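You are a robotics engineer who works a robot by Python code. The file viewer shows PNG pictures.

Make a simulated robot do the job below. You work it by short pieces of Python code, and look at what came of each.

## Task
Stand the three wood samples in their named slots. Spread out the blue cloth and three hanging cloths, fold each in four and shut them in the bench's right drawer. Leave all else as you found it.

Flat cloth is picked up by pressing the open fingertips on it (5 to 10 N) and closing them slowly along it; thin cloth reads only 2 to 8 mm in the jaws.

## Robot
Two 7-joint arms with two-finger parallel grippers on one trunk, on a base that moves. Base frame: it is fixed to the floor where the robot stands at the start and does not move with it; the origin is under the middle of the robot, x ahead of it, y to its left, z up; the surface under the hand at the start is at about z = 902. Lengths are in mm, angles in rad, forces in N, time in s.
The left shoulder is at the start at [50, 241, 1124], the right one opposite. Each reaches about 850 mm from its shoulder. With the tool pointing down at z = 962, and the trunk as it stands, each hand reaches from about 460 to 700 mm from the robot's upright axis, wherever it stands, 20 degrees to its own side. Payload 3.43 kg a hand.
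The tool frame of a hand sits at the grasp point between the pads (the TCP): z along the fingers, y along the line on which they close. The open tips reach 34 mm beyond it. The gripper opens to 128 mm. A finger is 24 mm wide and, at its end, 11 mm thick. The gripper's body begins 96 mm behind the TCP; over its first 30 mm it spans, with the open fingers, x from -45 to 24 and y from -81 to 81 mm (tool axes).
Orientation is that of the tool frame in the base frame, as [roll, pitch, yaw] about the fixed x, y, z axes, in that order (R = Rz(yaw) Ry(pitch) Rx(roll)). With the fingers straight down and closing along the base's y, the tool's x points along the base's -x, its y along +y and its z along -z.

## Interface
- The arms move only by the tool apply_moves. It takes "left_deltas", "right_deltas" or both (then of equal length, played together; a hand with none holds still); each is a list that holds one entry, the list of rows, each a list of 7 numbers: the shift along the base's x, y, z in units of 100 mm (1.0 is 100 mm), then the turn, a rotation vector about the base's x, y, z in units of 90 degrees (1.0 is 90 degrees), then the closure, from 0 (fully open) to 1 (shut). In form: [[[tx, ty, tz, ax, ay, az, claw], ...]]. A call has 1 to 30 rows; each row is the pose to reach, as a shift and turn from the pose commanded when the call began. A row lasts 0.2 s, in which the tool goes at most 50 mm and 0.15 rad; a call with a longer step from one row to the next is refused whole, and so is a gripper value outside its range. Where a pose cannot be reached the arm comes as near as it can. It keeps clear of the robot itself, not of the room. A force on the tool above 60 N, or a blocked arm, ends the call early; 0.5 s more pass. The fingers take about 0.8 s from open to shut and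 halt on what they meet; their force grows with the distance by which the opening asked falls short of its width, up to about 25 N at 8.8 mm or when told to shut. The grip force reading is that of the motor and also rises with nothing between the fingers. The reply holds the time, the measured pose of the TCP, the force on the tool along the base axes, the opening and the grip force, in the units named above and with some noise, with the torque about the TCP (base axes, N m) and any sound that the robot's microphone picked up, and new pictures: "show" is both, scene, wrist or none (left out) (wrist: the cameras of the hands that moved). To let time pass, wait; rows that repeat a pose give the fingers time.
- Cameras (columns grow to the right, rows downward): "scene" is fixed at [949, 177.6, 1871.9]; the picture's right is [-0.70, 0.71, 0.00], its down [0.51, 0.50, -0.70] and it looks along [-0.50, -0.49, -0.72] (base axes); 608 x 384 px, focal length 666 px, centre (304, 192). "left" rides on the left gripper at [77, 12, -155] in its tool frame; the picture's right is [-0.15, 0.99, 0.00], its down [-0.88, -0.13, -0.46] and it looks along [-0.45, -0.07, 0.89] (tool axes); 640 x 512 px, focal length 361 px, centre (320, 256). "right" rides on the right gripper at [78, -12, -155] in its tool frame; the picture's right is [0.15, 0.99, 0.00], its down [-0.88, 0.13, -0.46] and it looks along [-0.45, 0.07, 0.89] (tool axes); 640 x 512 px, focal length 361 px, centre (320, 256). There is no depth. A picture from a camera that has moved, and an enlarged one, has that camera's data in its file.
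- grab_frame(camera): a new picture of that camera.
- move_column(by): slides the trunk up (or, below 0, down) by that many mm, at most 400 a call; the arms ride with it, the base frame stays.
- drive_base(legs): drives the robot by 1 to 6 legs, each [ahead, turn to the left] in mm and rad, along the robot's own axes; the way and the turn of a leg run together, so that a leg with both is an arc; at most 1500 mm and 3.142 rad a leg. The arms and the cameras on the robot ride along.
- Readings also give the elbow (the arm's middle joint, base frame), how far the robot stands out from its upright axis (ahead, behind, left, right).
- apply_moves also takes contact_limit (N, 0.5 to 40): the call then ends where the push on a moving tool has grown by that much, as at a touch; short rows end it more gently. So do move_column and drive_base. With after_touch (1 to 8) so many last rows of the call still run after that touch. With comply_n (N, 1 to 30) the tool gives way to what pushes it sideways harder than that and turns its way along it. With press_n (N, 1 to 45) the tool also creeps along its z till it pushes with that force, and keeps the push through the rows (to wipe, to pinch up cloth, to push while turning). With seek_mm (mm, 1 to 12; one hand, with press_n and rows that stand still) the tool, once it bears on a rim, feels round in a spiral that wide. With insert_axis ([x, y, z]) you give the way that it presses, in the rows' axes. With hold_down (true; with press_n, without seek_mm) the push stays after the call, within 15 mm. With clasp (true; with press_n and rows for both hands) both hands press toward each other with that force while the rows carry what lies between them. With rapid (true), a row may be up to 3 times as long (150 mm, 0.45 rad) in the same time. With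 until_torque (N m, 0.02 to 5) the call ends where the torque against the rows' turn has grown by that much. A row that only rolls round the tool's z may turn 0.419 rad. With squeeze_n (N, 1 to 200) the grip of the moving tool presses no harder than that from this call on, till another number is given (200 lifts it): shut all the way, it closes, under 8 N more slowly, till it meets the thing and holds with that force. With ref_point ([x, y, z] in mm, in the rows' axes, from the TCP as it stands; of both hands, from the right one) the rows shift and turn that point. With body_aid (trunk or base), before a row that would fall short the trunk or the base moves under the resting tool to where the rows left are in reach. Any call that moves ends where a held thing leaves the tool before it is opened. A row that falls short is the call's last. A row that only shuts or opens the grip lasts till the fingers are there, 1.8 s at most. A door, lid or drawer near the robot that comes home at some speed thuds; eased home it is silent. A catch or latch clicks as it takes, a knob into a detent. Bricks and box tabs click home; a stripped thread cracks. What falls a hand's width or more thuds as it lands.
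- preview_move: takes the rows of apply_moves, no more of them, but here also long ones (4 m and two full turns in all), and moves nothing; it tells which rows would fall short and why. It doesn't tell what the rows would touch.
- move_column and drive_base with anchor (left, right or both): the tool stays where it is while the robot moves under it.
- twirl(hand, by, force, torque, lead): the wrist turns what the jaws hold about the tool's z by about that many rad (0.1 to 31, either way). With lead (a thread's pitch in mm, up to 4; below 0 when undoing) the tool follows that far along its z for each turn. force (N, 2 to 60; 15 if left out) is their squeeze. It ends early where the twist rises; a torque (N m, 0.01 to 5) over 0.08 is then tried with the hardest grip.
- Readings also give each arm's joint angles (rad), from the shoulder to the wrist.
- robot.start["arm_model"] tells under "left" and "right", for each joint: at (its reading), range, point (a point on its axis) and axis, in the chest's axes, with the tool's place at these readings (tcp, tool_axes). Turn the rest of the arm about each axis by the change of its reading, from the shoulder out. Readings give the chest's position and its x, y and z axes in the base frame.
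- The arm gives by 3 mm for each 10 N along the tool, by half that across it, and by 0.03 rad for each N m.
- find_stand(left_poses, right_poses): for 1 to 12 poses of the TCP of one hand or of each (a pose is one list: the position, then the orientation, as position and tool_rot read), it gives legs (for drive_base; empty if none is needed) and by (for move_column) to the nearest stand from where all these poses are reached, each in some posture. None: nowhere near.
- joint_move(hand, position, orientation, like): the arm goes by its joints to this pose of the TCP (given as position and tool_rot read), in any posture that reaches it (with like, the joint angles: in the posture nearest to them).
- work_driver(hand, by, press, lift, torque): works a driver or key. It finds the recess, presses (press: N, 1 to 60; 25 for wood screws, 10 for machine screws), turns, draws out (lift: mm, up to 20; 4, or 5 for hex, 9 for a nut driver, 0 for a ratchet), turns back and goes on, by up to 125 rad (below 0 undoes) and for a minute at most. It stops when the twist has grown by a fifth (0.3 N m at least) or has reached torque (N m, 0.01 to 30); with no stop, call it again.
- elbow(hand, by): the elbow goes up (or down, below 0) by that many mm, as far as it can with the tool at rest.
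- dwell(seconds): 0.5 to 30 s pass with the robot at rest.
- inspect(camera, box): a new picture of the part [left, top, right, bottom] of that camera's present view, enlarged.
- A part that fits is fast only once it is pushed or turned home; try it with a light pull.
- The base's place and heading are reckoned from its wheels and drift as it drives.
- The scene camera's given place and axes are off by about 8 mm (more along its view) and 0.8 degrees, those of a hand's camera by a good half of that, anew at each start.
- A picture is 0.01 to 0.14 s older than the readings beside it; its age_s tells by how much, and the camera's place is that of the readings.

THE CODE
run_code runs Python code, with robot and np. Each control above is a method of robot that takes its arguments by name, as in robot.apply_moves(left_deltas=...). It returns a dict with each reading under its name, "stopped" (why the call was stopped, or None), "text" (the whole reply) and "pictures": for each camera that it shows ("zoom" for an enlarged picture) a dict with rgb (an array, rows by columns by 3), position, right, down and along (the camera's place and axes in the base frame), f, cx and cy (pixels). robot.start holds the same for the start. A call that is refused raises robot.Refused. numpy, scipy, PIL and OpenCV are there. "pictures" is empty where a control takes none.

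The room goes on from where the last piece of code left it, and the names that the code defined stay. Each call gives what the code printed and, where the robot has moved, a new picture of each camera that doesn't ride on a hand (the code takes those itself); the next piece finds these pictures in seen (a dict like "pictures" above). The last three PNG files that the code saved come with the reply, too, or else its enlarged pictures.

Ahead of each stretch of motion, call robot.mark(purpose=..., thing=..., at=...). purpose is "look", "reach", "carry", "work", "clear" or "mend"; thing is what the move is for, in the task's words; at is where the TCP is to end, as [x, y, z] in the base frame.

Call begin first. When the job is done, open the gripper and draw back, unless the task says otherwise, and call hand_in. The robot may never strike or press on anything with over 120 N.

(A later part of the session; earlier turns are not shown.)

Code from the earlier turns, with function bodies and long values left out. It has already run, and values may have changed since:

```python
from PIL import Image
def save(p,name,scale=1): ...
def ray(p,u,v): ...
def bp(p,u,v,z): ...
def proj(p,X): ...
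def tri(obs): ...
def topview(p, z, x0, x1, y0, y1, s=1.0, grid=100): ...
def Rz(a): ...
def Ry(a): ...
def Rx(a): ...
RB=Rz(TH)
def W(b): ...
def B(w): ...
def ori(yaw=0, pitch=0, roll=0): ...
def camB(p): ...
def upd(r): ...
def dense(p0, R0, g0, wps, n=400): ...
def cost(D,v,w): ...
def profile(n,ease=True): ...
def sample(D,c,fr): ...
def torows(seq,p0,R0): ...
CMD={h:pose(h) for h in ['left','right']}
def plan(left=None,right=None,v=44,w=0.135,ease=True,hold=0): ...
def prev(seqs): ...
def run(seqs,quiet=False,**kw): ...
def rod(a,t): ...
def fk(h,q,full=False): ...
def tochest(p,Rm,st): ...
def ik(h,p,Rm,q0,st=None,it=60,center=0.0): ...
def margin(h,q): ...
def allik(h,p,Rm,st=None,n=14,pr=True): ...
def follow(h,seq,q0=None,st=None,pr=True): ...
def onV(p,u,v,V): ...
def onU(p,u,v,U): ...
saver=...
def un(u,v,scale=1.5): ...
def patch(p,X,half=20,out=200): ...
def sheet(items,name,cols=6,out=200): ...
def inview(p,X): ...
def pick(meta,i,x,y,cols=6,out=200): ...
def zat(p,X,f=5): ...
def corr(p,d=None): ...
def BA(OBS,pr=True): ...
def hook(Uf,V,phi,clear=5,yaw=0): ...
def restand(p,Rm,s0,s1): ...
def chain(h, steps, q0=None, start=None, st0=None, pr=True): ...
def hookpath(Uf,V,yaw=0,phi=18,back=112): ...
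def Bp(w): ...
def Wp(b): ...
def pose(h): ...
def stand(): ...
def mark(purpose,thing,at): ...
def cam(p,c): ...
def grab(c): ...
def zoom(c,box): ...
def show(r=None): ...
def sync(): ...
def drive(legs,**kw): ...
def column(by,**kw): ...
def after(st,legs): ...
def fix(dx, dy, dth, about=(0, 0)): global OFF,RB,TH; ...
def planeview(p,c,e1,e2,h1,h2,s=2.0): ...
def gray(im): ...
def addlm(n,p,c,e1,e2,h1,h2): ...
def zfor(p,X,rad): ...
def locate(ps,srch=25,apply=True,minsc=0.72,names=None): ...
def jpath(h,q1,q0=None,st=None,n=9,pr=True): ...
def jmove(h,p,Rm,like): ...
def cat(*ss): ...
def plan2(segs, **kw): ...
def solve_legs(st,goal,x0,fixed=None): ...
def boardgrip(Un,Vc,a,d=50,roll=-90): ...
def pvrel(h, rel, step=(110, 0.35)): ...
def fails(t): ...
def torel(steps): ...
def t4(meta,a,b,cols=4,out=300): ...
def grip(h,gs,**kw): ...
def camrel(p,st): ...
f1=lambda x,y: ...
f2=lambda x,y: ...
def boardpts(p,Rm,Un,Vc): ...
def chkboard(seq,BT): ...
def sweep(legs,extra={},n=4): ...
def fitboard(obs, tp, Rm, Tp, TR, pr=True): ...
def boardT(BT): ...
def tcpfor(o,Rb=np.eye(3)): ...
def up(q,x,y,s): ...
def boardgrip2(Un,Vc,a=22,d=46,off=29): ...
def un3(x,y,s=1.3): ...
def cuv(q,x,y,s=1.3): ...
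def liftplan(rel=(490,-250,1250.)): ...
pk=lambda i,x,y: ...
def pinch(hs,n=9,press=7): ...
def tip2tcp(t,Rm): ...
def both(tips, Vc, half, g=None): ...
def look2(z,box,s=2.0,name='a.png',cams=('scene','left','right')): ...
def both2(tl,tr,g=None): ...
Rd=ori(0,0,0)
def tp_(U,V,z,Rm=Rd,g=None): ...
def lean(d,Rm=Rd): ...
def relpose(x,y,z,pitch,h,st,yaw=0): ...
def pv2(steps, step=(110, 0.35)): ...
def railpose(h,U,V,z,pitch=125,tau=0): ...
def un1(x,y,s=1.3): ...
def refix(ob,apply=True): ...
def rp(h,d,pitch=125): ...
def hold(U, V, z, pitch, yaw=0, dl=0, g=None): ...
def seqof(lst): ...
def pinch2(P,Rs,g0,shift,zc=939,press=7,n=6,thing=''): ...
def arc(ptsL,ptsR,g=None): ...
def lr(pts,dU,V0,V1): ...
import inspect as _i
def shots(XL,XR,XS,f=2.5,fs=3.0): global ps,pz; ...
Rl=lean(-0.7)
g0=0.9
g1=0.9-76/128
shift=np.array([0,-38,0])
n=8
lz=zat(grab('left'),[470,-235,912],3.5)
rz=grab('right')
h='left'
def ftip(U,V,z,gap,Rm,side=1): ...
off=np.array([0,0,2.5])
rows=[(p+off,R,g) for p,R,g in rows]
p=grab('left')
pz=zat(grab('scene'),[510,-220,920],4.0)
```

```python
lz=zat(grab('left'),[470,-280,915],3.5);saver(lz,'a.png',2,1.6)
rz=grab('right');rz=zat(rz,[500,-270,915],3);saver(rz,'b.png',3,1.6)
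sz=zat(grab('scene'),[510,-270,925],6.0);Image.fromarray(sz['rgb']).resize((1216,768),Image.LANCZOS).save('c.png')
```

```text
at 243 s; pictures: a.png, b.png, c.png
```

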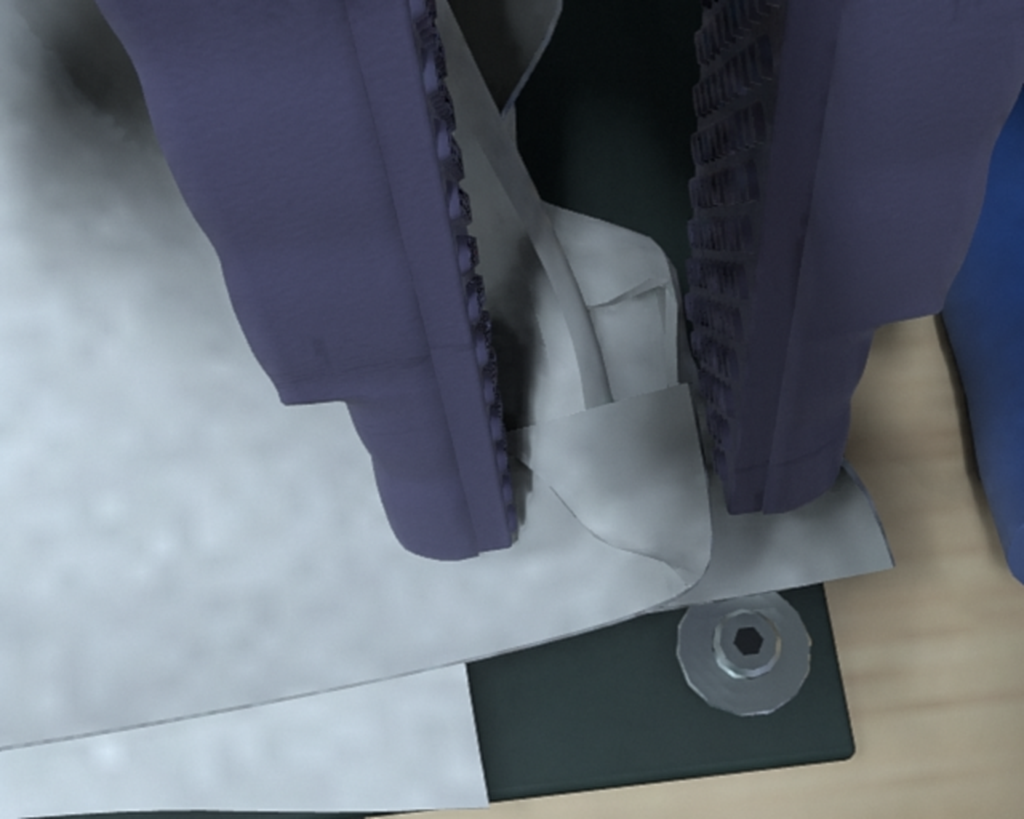

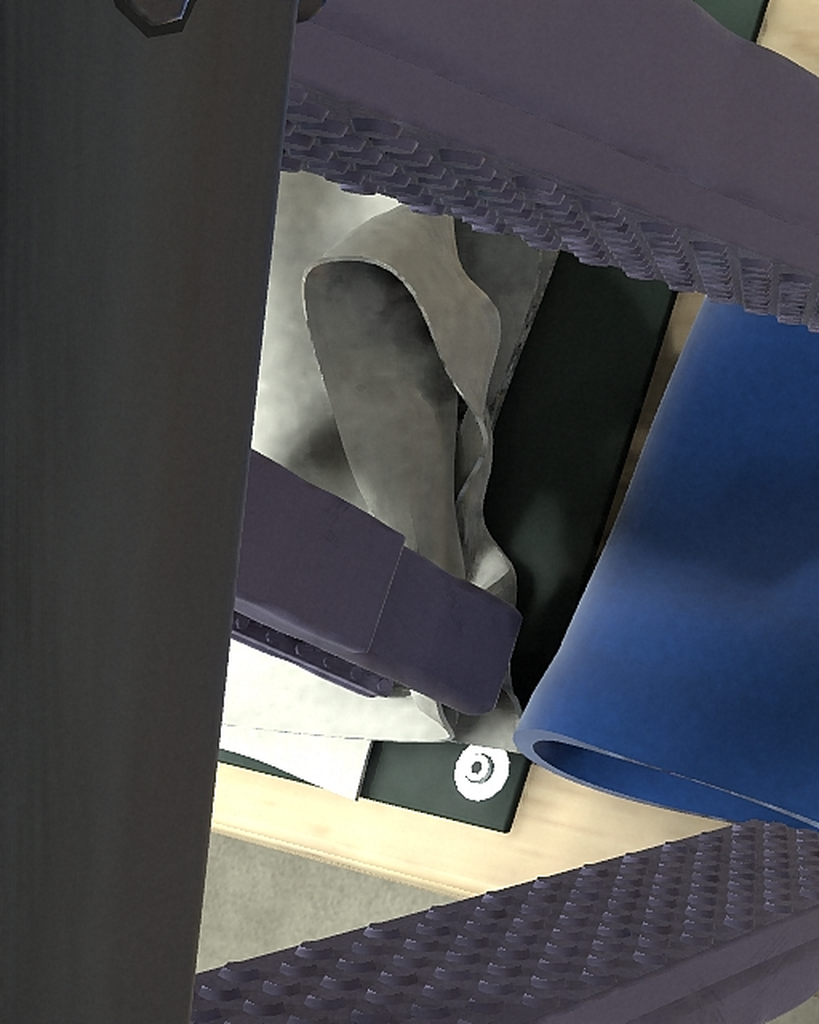

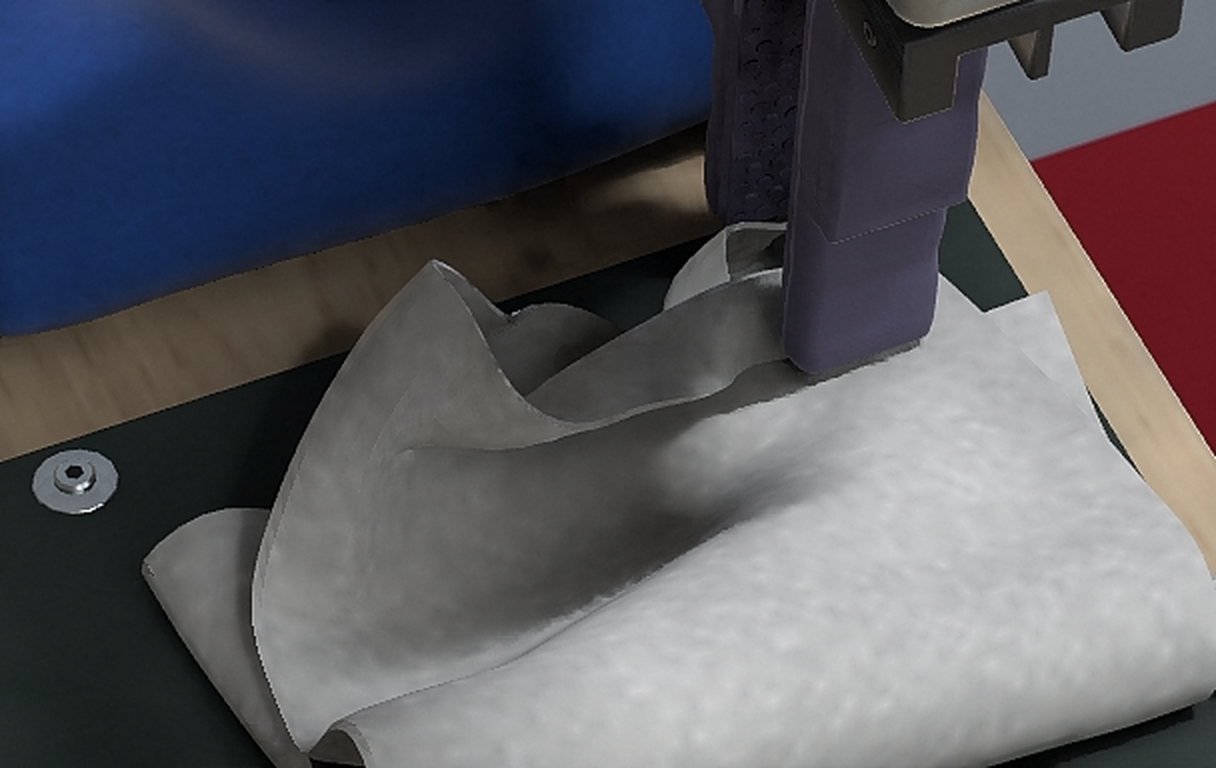

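```python
sync()
mark('mend','white cloth',[505,-278,1000])
r=run(plan(left=[tp_(468,-289,945,lean(-5),0.78),tp_(485,-285,968,Rd,0.65),tp_(510,-280,972,Rd,0.62)],v=25))
p=grab('left');lz=zat(p,[520,-265,925],2);saver(lz,'a.png',2,1.6)
rz=grab('right');rz=zat(rz,[500,-270,915],3);saver(rz,'b.png',3,1.4)
sz=zat(grab('scene'),[510,-250,925],5.0);Image.fromarray(sz['rgb']).resize((1216,768),Image.LANCZOS).save('c.png')
```

```text
left p [ 510.6 -279.8 1006. ] z [-0.004, -0.006, -1.0] y [0.001, 1.0, -0.006] F [-0.9 -2.2  0.5] w 46.9 gf 0.0 
    q [1.72, -0.14, -1.7, 1.31, 1.76, -1.46, 1.42] elb [ 447.2   14.1 1270. ]
right p [ 450.4 -439.9 1070.4] z [0.342, 0.0, -0.94] y [-0.94, 0.005, -0.342] F [ 1.4  0.9 -2. ] w 59.2 gf 0.0 
    q [1.45, 1.33, -1.14, 2.49, 1.49, -1.65, -0.43] elb [ 241.5 -702.3 1224. ]
stand [  97.  -163.9   -0.  1226.2] out [460.0, 280.0, 300.0, 600.0] t 244.8
at 245 s; pictures: scene, a.png, b.png, c.png
```

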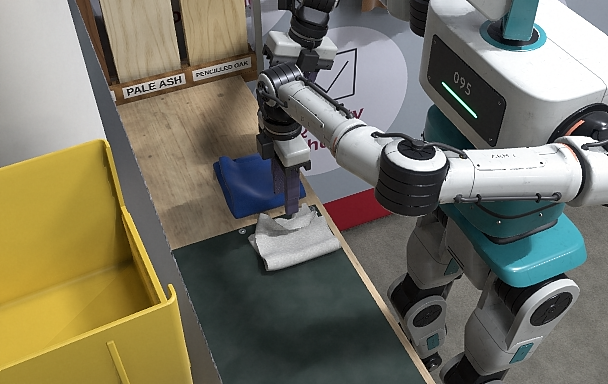

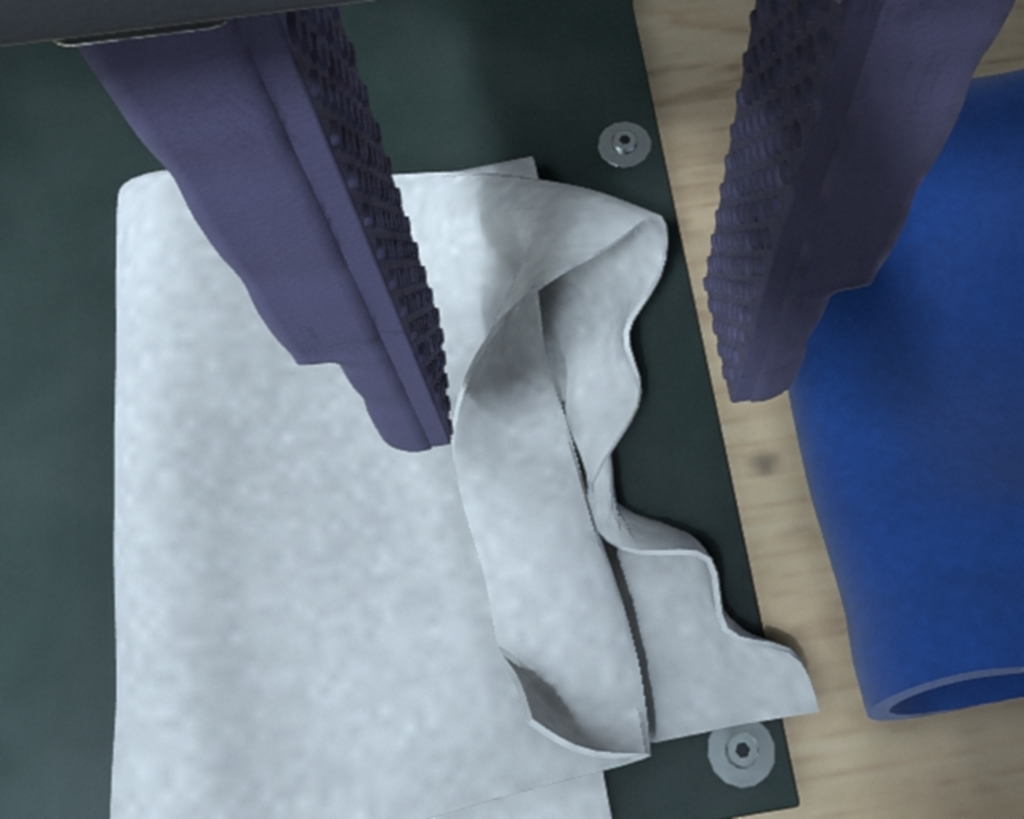

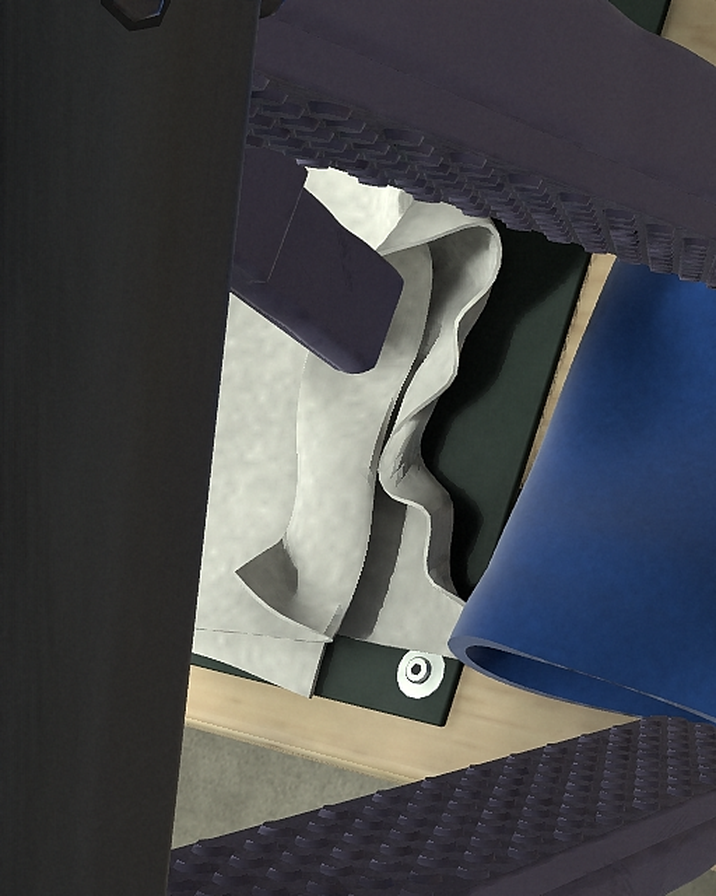

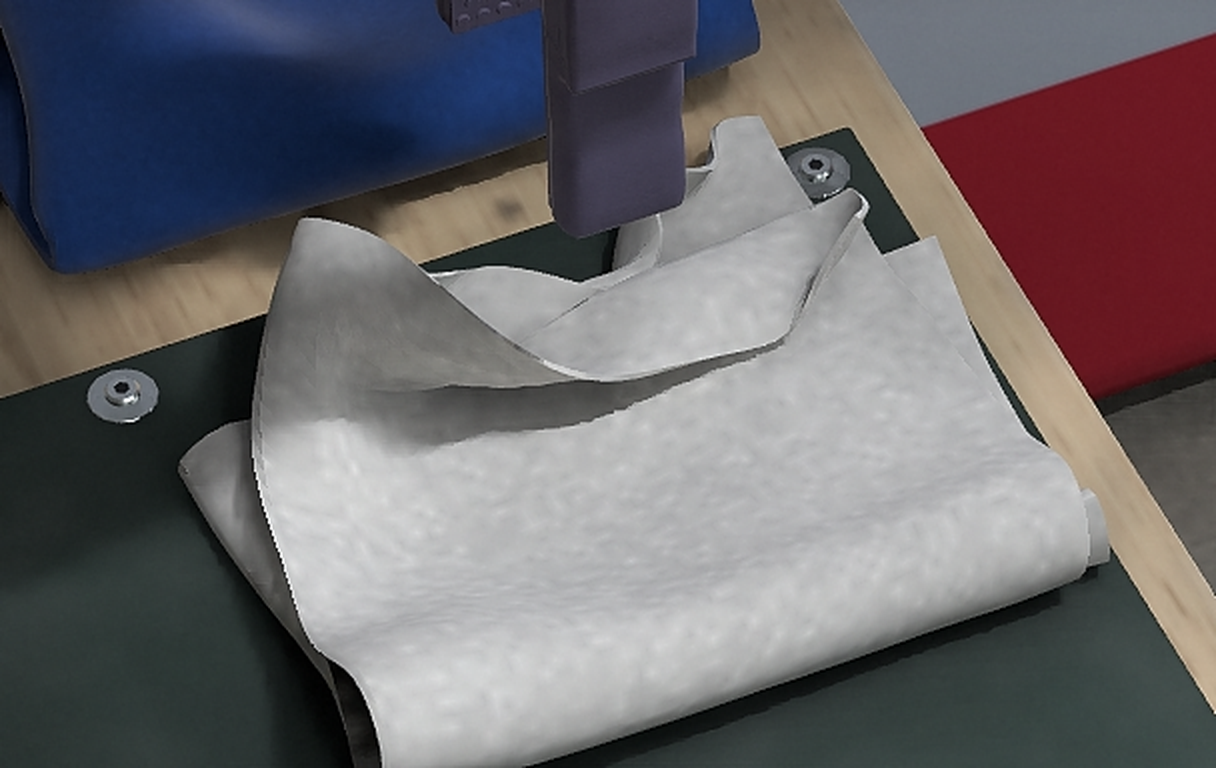

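```python
U2=lambda u,v:un(u,v,1.6)
print('far corner',tri([(lz,*U2(660,218)),(sz,303/2,220/2),(rz,*un3(492,228,1.4))]))
print('L4 near corner',tri([(lz,*U2(532,718)),(sz,790/2,335/2),(rz,*un3(237,572,1.4))]))
print('L4 crease near',tri([(lz,*U2(650,755)),(sz,865/2,200/2),(rz,*un3(333,640,1.4))]))
print('L3 corner',tri([(lz,*U2(818,712)),(sz,760/2,118/2)]))
def curve3(pa,A,pb,B):
    # match each point of A (in pa) to the polyline B (in pb)
    B=np.array(B,float);t=np.linspace(0,len(B)-1,200);Bd=np.stack([np.interp(t,np.arange(len(B)),B[:,i]) for i in (0,1)],1);out=[]
    for a in A:
        zs=np.arange(900,975,0.5);X=np.array([bp(pa,*a,z) for z in zs]);uv=proj(pb,X)
        d=np.linalg.norm(uv[:,None]-Bd[None],axis=2).min(1);k=d.argmin();out.append((X[k].round(0).tolist(),round(d[k],1)))
    return out
A=[U2(*q) for q in [(600,252),(540,288),(490,335),(458,410),(460,500),(480,580),(500,650)]]
B=np.array([(303,220),(360,228),(420,268),(500,330),(560,370),(610,380),(700,358),(790,335)])/2
print('L4 edge',curve3(lz,A,sz,B))
A=[U2(*q) for q in [(662,265),(628,330),(638,400),(600,470),(610,540),(705,555),(725,620)]]
B=[un3(*q,1.4) for q in [(492,228),(495,270),(458,325),(455,365),(400,430),(382,480),(428,515),(430,580),(462,605)]]
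print('L3 edge',curve3(lz,A,rz,B))
```

```text
far corner (array([ 553.9, -304.4,  937.2]), [array([-3.9,  0.4]), array([-4.8,  1.8]), array([4. , 5.6])])
L4 near corner (array([ 463.1, -256.8,  918.7]), [array([15.9, 13.7]), array([ 17.1, -10.7]), array([ -2.2, -17. ])])
L4 crease near (array([ 447. , -283.1,  917. ]), [array([-1.3, -4.8]), array([-10.2,   2.1]), array([5.7, 6.2])])
L3 corner (array([ 450.7, -318. ,  910.1]), [array([ 0.7, -2.1]), array([-1.7, -0.3])])
L4 edge [([544.0, -288.0, 946.0], np.float64(0.2)), ([538.0, -274.0, 945.0], np.float64(0.8)), ([530.0, -263.0, 941.0], np.float64(0.6)), ([519.0, -254.0, 930.0], np.float64(0.3)), ([502.0, -252.0, 924.0], np.float64(0.5)), ([486.0, -254.0, 920.0], np.float64(0.6)), ([472.0, -256.0, 916.0], np.float64(0.7))]
L3 edge [([547.0, -303.0, 927.0], np.float64(0.5)), ([535.0, -293.0, 920.0], np.float64(0.6)), ([519.0, -293.0, 920.0], np.float64(0.5)), ([506.0, -282.0, 915.0], np.float64(0.3)), ([492.0, -282.0, 908.0], np.float64(0.1)), ([484.0, -301.0, 917.0], np.float64(0.7)), ([472.0, -303.0, 912.0], np.float64(0.3))]
at 245 s; pictures: none, as the robot has not moved
```

```python
for q in [(120,190),(115,400),(113,600),(112,800)]: print(bp(lz,*U2(*q),914))
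print('near top of roll',[bp(sz,1075/2,470/2,z) for z in (915,920,925,930)])
print('near front',[bp(sz,1088/2,570/2,z) for z in (908,912,916)])
print('right far corner',tri([(lz,*U2(533,157)),(sz,180/2,467/2)]))
print('L2 near corner',bp(sz,936/2,237/2,906))
saver(p,'a.png',2,1.5)
s2=zat(grab('scene'),[510,-215,915],4.0);Image.fromarray(s2['rgb']).resize((1216,768),Image.LANCZOS).save('c.png')
```

```text
[ 594.  -176.1  914. ]
[ 539.  -176.6  914. ]
[ 494.7 -177.7  914. ]
[ 456.6 -178.7  914. ]
near top of roll [array([ 434.5, -203.8,  915. ]), array([ 436.5, -200. ,  920. ]), array([ 438.5, -196.1,  925. ]), array([ 440.5, -192.3,  930. ])]
near front [array([ 440.2, -185.7,  908. ]), array([ 441.8, -182.7,  912. ]), array([ 443.3, -179.8,  916. ])]
right far corner (array([ 589.3, -277.8,  910.8]), [array([ 0.7, -1. ]), array([-1.1, -0.7])])
L2 near corner [ 429.9 -276.9  906. ]
at 245 s; pictures: a.png, c.png
```

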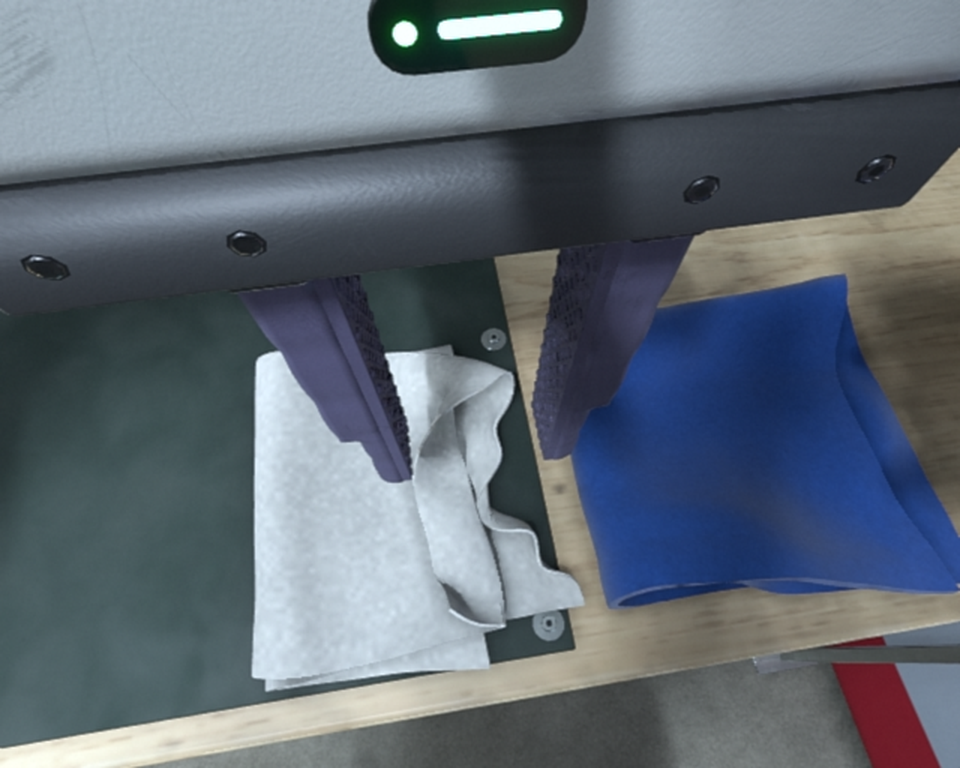

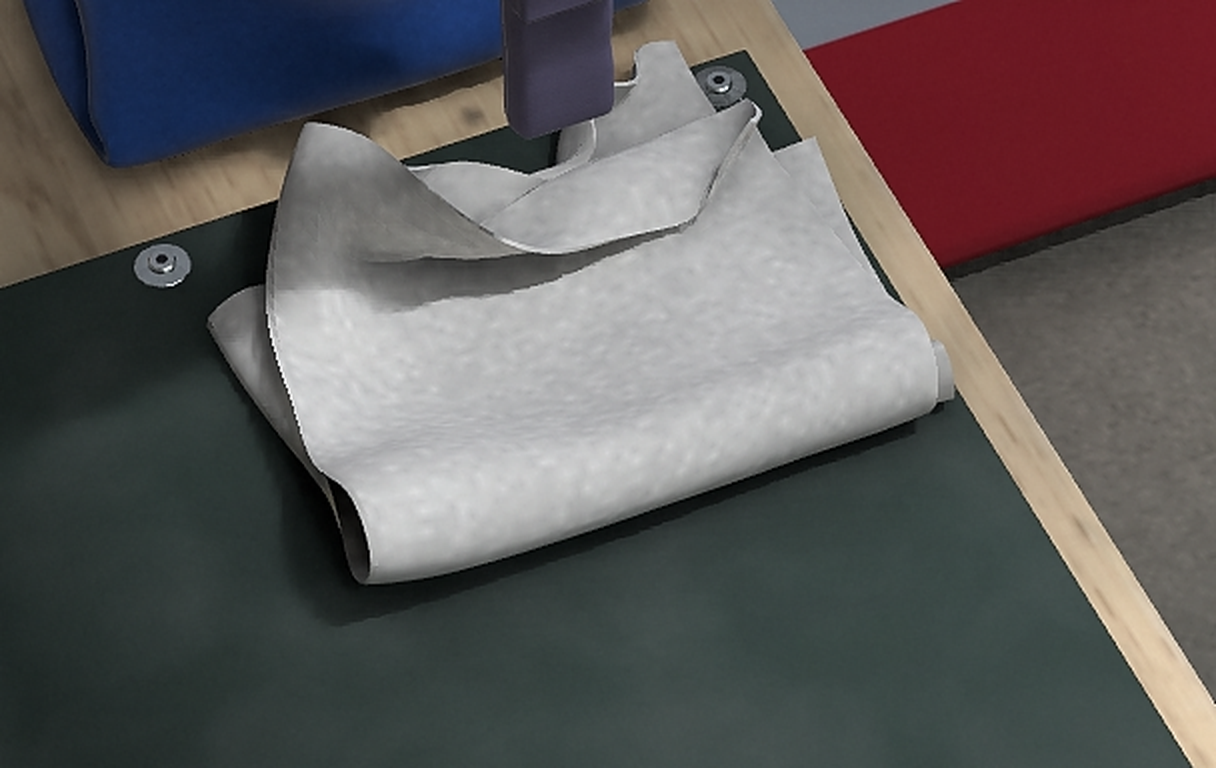

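```python
sync();h='left'
g0=1-46/128
mark('mend','white cloth',[512,-198,942])
r=run(plan(left=[tp_(512,-240,968,Rd,g0),tp_(512,-199,940,Rd,g0),tp_(512,-197,912,Rd,g0)],v=30),quiet=True)
shift=np.array([0,20,0]);n=6
mark('mend','white cloth',[512,-177,941])
r=run({h:[(CMD[h][0],CMD[h][1],g0)]*3+[(CMD[h][0]+shift*k/n,CMD[h][1],g0+(1-g0)*k/n) for k in range(1,n+1)]+[(CMD[h][0]+shift,CMD[h][1],1.0)]*2},press_n=5)
p=grab('left');saver(p,'a.png',2,1.3)
pz=zat(grab('scene'),[510,-220,920],4.0);Image.fromarray(pz['rgb']).resize((1216,768),Image.LANCZOS).save('c.png')
```

```text
Traceback (most recent call last):
  File "code121", line 7, in <module>
    r=run({h:[(CMD[h][0],CMD[h][1],g0)]*3+[(CMD[h][0]+shift*k/n,CMD[h][1],g0+(1-g0)*k/n) for k in range(1,n+1)]+[(CMD[h][0]+shift,CMD[h][1],1.0)]*2},press_n=5)
  File "code4", line 84, in run
    if not quiet: show(r)
                  ~~~~^^^
  File "code16", line 23, in show
    print(h,'p',p,'z',np.round(Rm[:,2],3).tolist(),'y',np.round(Rm[:,1],3).tolist(),'F',B(ST[h+'_contact_force']),'w',ST[h+'_grip_width'],'gf',ST[h+'_grip_force'],'\n    q',np.round(ST[h+'_joint angles'],2).tolist(),'elb',Bp(ST[h+'_elbow']))
                                                                                        ~^^^^^^^^^^^^^^^^^^^^^^^^
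TypeError: 'list' object is not callable
at 249 s; pictures: scene
```

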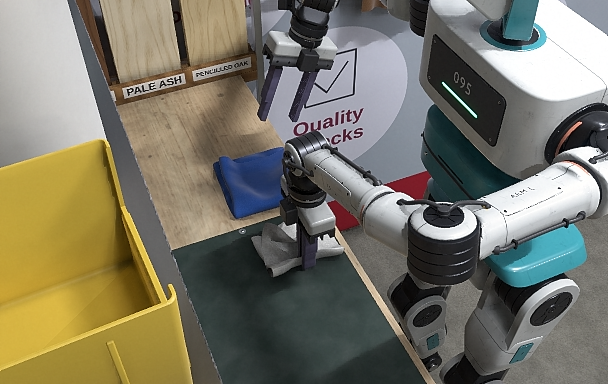

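```python
import types
for n,f in list(globals().items()):
    if isinstance(f,types.FunctionType):
        def names(c):
            s=set(c.co_names)
            for k in c.co_consts:
                if isinstance(k,types.CodeType): s|=names(k)
            return s
        ns=names(f.__code__)
        hit=ns&{'A','B','U2','L_','R_','off','rows','shift','Rl','lz','rz','sz','s2','g0','g1','q','p','n','h','sq','seq','sq2'}
        if hit: print(n,hit)
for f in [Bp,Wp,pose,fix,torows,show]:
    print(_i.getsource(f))
```

```text
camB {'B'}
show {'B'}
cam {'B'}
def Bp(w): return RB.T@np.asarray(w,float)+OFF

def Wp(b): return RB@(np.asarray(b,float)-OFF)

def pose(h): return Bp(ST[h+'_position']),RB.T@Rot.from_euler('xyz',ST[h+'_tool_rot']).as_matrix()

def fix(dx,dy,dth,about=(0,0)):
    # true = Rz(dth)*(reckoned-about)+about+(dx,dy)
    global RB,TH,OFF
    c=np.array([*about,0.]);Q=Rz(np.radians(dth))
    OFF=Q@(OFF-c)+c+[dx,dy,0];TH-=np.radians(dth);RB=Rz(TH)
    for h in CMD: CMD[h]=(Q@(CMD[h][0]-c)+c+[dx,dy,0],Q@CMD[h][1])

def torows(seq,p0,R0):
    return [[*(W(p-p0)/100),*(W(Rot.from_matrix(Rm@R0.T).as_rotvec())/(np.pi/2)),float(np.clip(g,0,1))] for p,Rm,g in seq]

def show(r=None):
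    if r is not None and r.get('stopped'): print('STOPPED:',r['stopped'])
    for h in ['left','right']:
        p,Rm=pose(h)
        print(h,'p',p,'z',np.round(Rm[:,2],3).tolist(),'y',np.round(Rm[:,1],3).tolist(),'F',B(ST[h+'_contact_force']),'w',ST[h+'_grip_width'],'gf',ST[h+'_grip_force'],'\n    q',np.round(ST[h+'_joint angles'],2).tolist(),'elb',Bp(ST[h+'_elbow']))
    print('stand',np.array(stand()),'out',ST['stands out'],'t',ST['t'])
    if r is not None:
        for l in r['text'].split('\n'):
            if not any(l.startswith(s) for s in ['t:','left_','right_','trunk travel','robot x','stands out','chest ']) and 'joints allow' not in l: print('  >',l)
at 249 s; pictures: none, as the robot has not moved
```

```python
def B(v): return RB.T@np.asarray(v,float)
show(r)
p=grab('left');saver(p,'a.png',2,1.3)
pz=zat(grab('scene'),[510,-220,920],4.0);Image.fromarray(pz['rgb']).resize((1216,768),Image.LANCZOS).save('c.png')
```

```text
left p [ 511.5 -179.3  940.2] z [0.007, -0.007, -1.0] y [0.003, 1.0, -0.007] F [-1.4 -7.2  4.7] w 6.8 gf 3.7 
    q [1.64, 0.17, -1.81, 1.64, 1.62, -1.34, 1.45] elb [ 454.6  110.8 1243. ]
right p [ 450.2 -440.3 1070.2] z [0.342, 0.0, -0.94] y [-0.94, 0.005, -0.342] F [ 1.   0.7 -1.8] w 59.2 gf 0.0 
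    q [1.45, 1.33, -1.14, 2.49, 1.49, -1.65, -0.43] elb [ 240.6 -702.7 1224. ]
stand [  97.  -163.9   -0.  1226.2] out [460.0, 280.0, 330.0, 600.0] t 248.8
at 249 s; pictures: a.png, c.png
```

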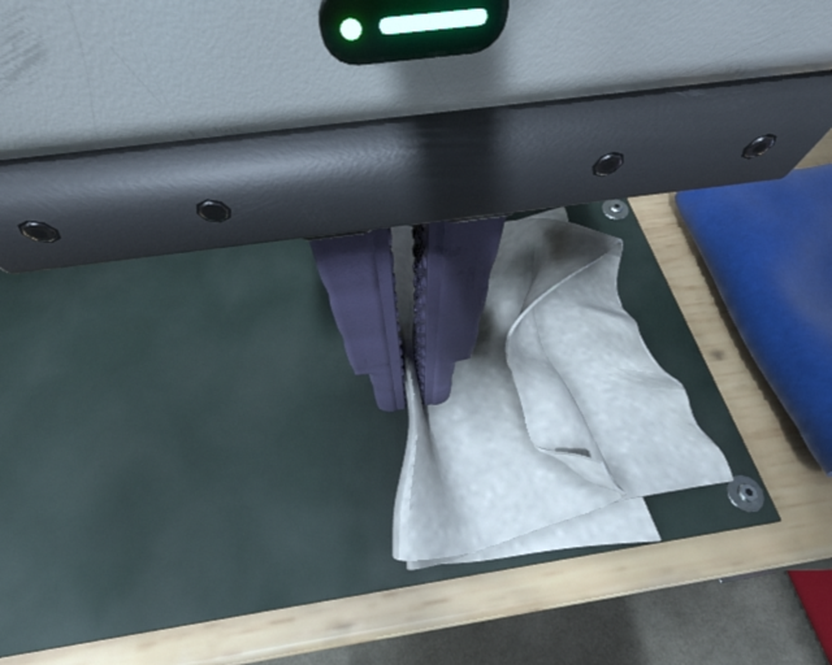

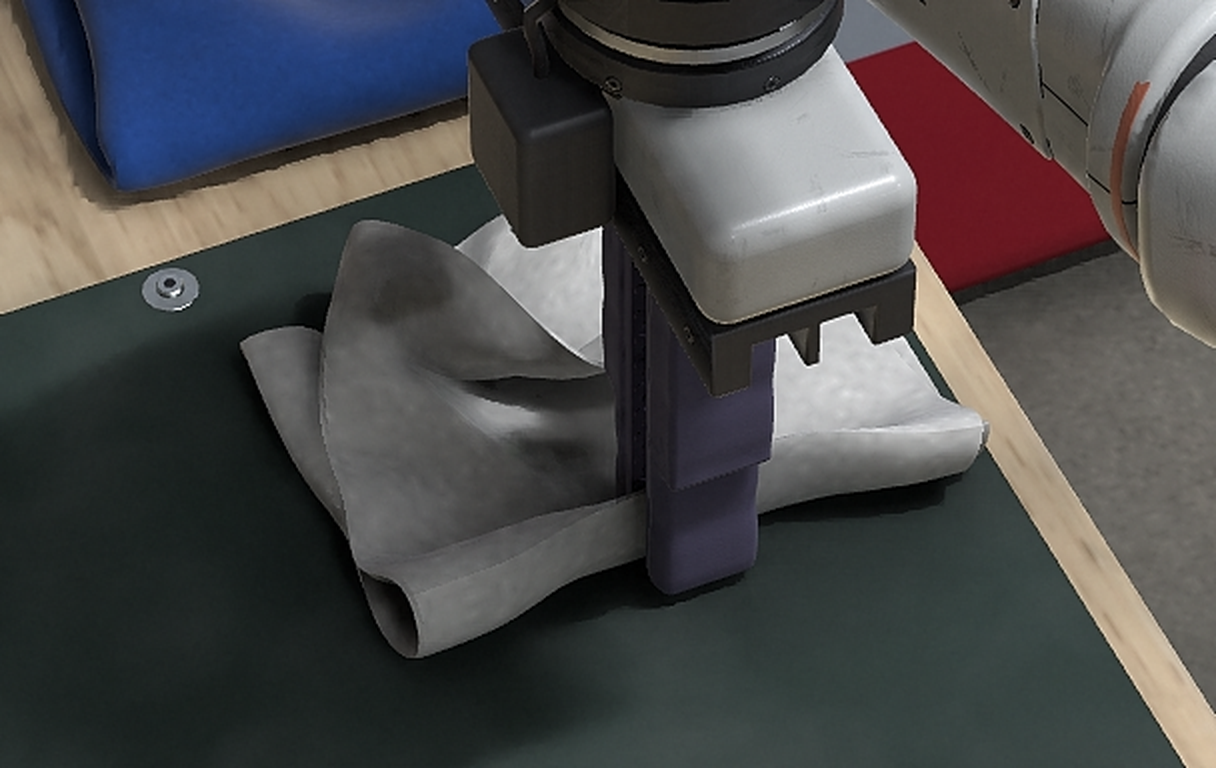

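```python
sync()
mark('mend','white cloth',tip2tcp([512,-255,1035],Rd))
r=run(cat({'left':[(CMD['left'][0],CMD['left'][1],1.0)]},plan(left=[tp_(512,-187,950,Rd,1.0),tp_(512,-225,1005,Rd,1.0),tp_(512,-258,1038,Rd,1.0)],v=30)))
p=grab('left');saver(p,'a.png',2,1.3)
rz=zat(grab('right'),[510,-258,975],2);saver(rz,'b.png',3,1.4)
pz=zat(grab('scene'),[510,-258,970],4.0);Image.fromarray(pz['rgb']).resize((1216,768),Image.LANCZOS).save('c.png')
```

```text
left p [ 511.3 -256.  1069.4] z [-0.002, 0.016, -1.0] y [-0.004, 1.0, 0.016] F [-1.1 -3.5 -0.6] w 6.1 gf 2.6 
    q [1.82, -0.08, -1.62, 1.34, 1.83, -1.58, 1.41] elb [ 444.7   33.6 1302. ]
right p [ 450.3 -439.9 1070.3] z [0.342, -0.002, -0.94] y [-0.94, 0.005, -0.342] F [ 1.   0.5 -1.5] w 59.2 gf 0.1 
    q [1.45, 1.33, -1.14, 2.49, 1.48, -1.64, -0.43] elb [ 241.5 -702.3 1224. ]
stand [  97.  -163.9   -0.  1226.6] out [460.0, 280.0, 300.0, 600.0] t 250.9
at 252 s; pictures: scene, a.png, b.png, c.png
```

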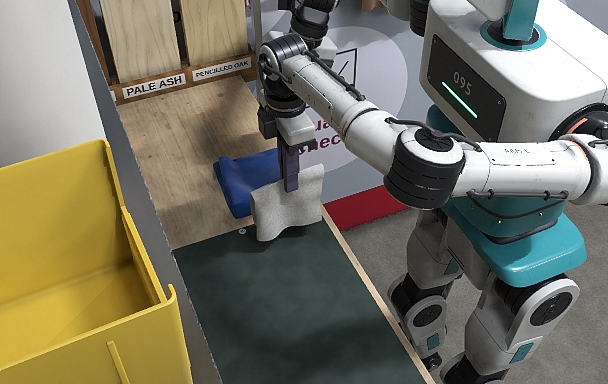

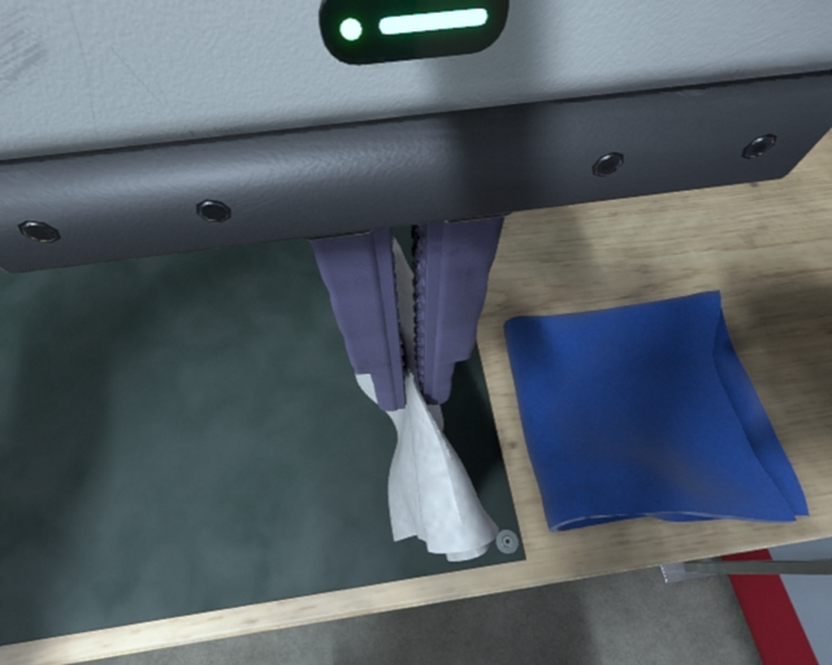

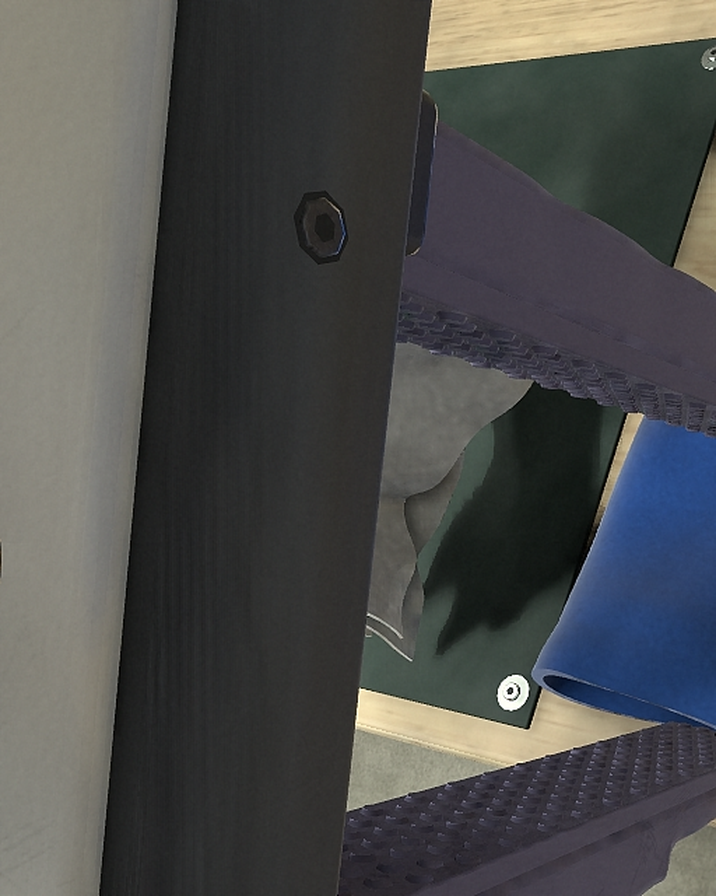

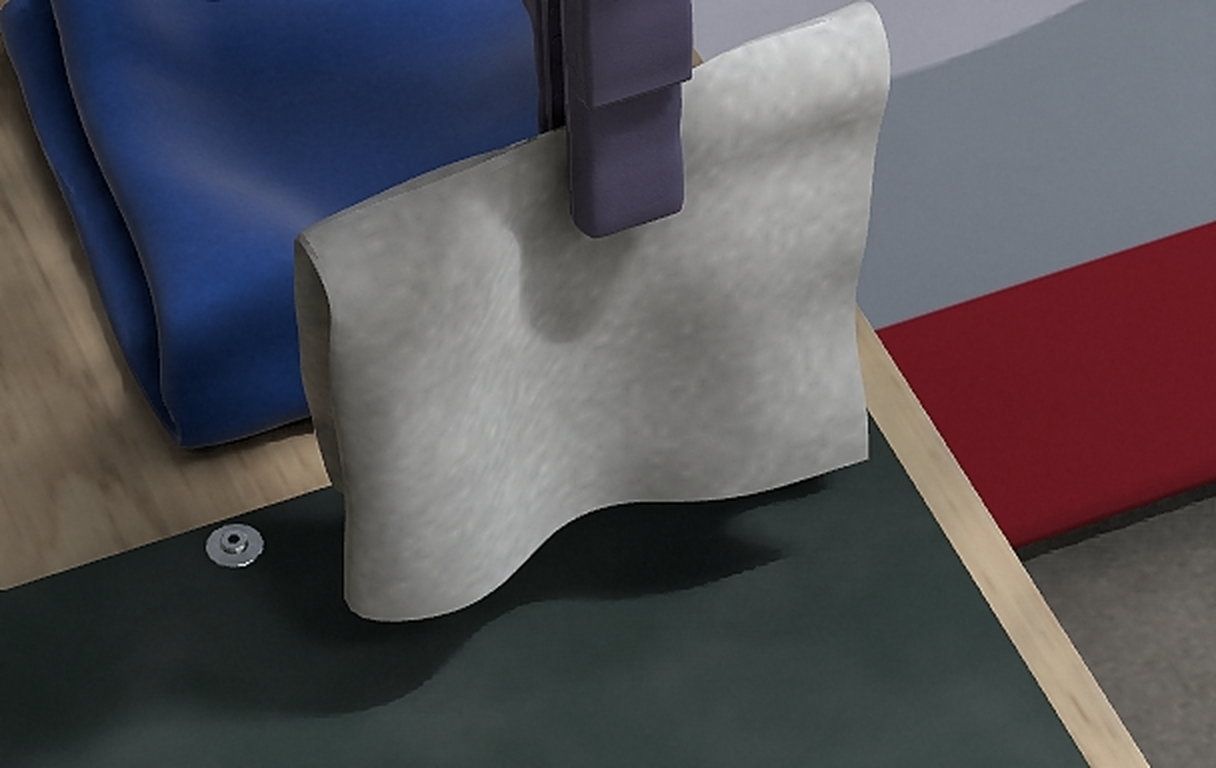

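```python
mark('mend','white cloth',tip2tcp([514,-163,922],lean(-30)))
sq=plan(left=[tp_(513,-262,1012,lean(-3),1.0),tp_(514,-238,990,lean(-8),1.0),tp_(514,-198,955,lean(-18),1.0),tp_(514,-163,922,lean(-30),1.0)],v=22)
print(prev(sq)['text'][:200])
r=run(sq)
p=grab('left');saver(p,'a.png',2,1.3)
pz=zat(grab('scene'),[510,-210,920],4.0);Image.fromarray(pz['rgb']).resize((1216,768),Image.LANCZOS).save('c.png')
```

```text
10 rows: every row is in reach
every row is in reach
left p [ 513.9 -143.3  948.8] z [-0.005, -0.49, -0.872] y [-0.001, 0.872, -0.49] F [-0.9 -2.3  0.8] w 4.4 gf 25.0 
    q [1.44, 0.65, -1.65, 1.89, 1.62, -0.98, 1.18] elb [ 402.6  248.4 1192. ]
right p [ 450.2 -439.9 1070.3] z [0.342, 0.0, -0.94] y [-0.94, 0.005, -0.342] F [ 0.2  0.4 -1.7] w 59.2 gf 0.0 
    q [1.45, 1.33, -1.13, 2.49, 1.49, -1.65, -0.43] elb [ 241.5 -702.3 1223. ]
stand [  97.  -163.9   -0.  1225.6] out [460.0, 280.0, 470.0, 600.0] t 254.8
at 255 s; pictures: scene, a.png, c.png
```

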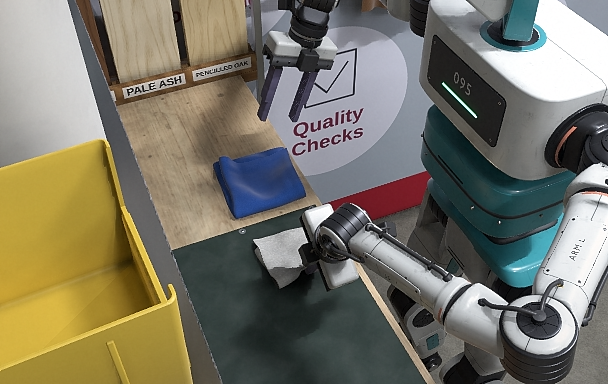

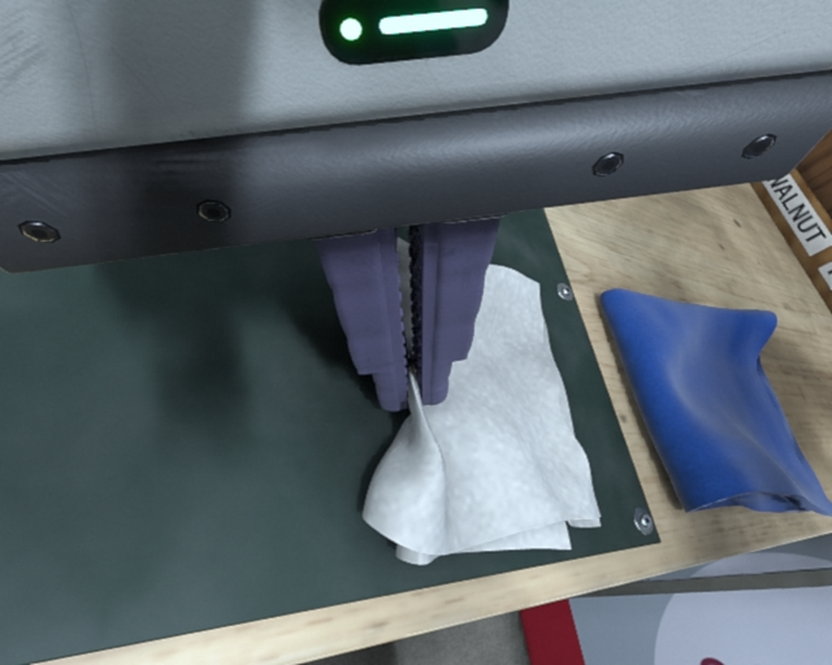

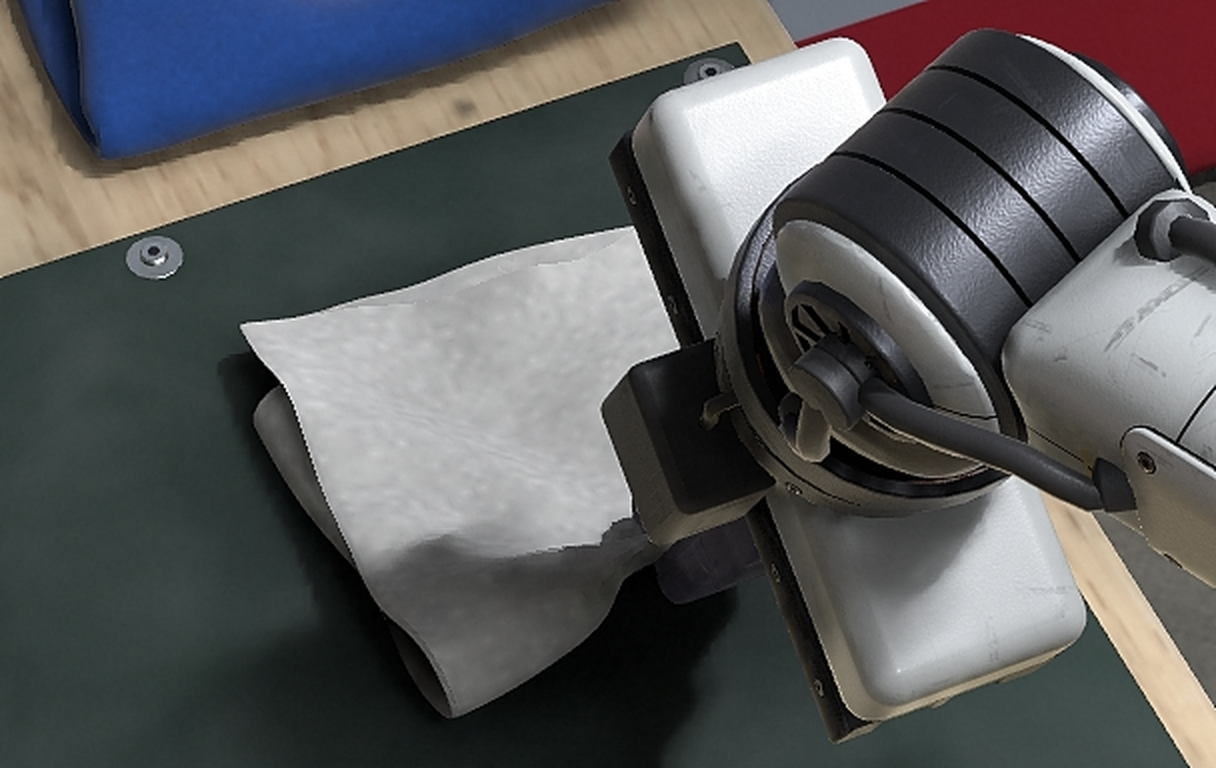

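```python
sync()
mark('clear','white cloth',tip2tcp([505,-100,1010],lean(-20)))
p0,R0=CMD['left']
r=run(cat({'left':[(p0+[0,0,3],R0,0.74),(p0+[0,0,3],R0,0.74)]},plan(left=[tp_(514,-135,940,lean(-32),0.7),tp_(505,-100,1010,lean(-20),0.6)],v=30)))
ps=look2(910,(400,640,-340,-80),2.5,cams=('scene','left'))
pz=zat(grab('scene'),[510,-210,920],4.0);Image.fromarray(pz['rgb']).resize((1216,768),Image.LANCZOS).save('c.png')
```

```text
left p [ 505.2  -88.5 1042.3] z [0.003, -0.347, -0.938] y [-0.003, 0.938, -0.347] F [-2.  -2.2 -0.1] w 49.6 gf 0.1 
    q [1.68, 0.74, -1.57, 1.97, 1.79, -1.27, 1.22] elb [ 387.3  270.1 1252. ]
right p [ 450.3 -439.9 1070.4] z [0.342, 0.0, -0.94] y [-0.94, 0.005, -0.342] F [ 0.3 -1.4 -1.8] w 59.2 gf 0.1 
    q [1.45, 1.33, -1.13, 2.49, 1.49, -1.65, -0.43] elb [ 241.5 -702.3 1223. ]
stand [  97.  -163.9   -0.  1225.7] out [450.0, 280.0, 490.0, 600.0] t 256.8
at 257 s; pictures: scene, a.png, c.png
```

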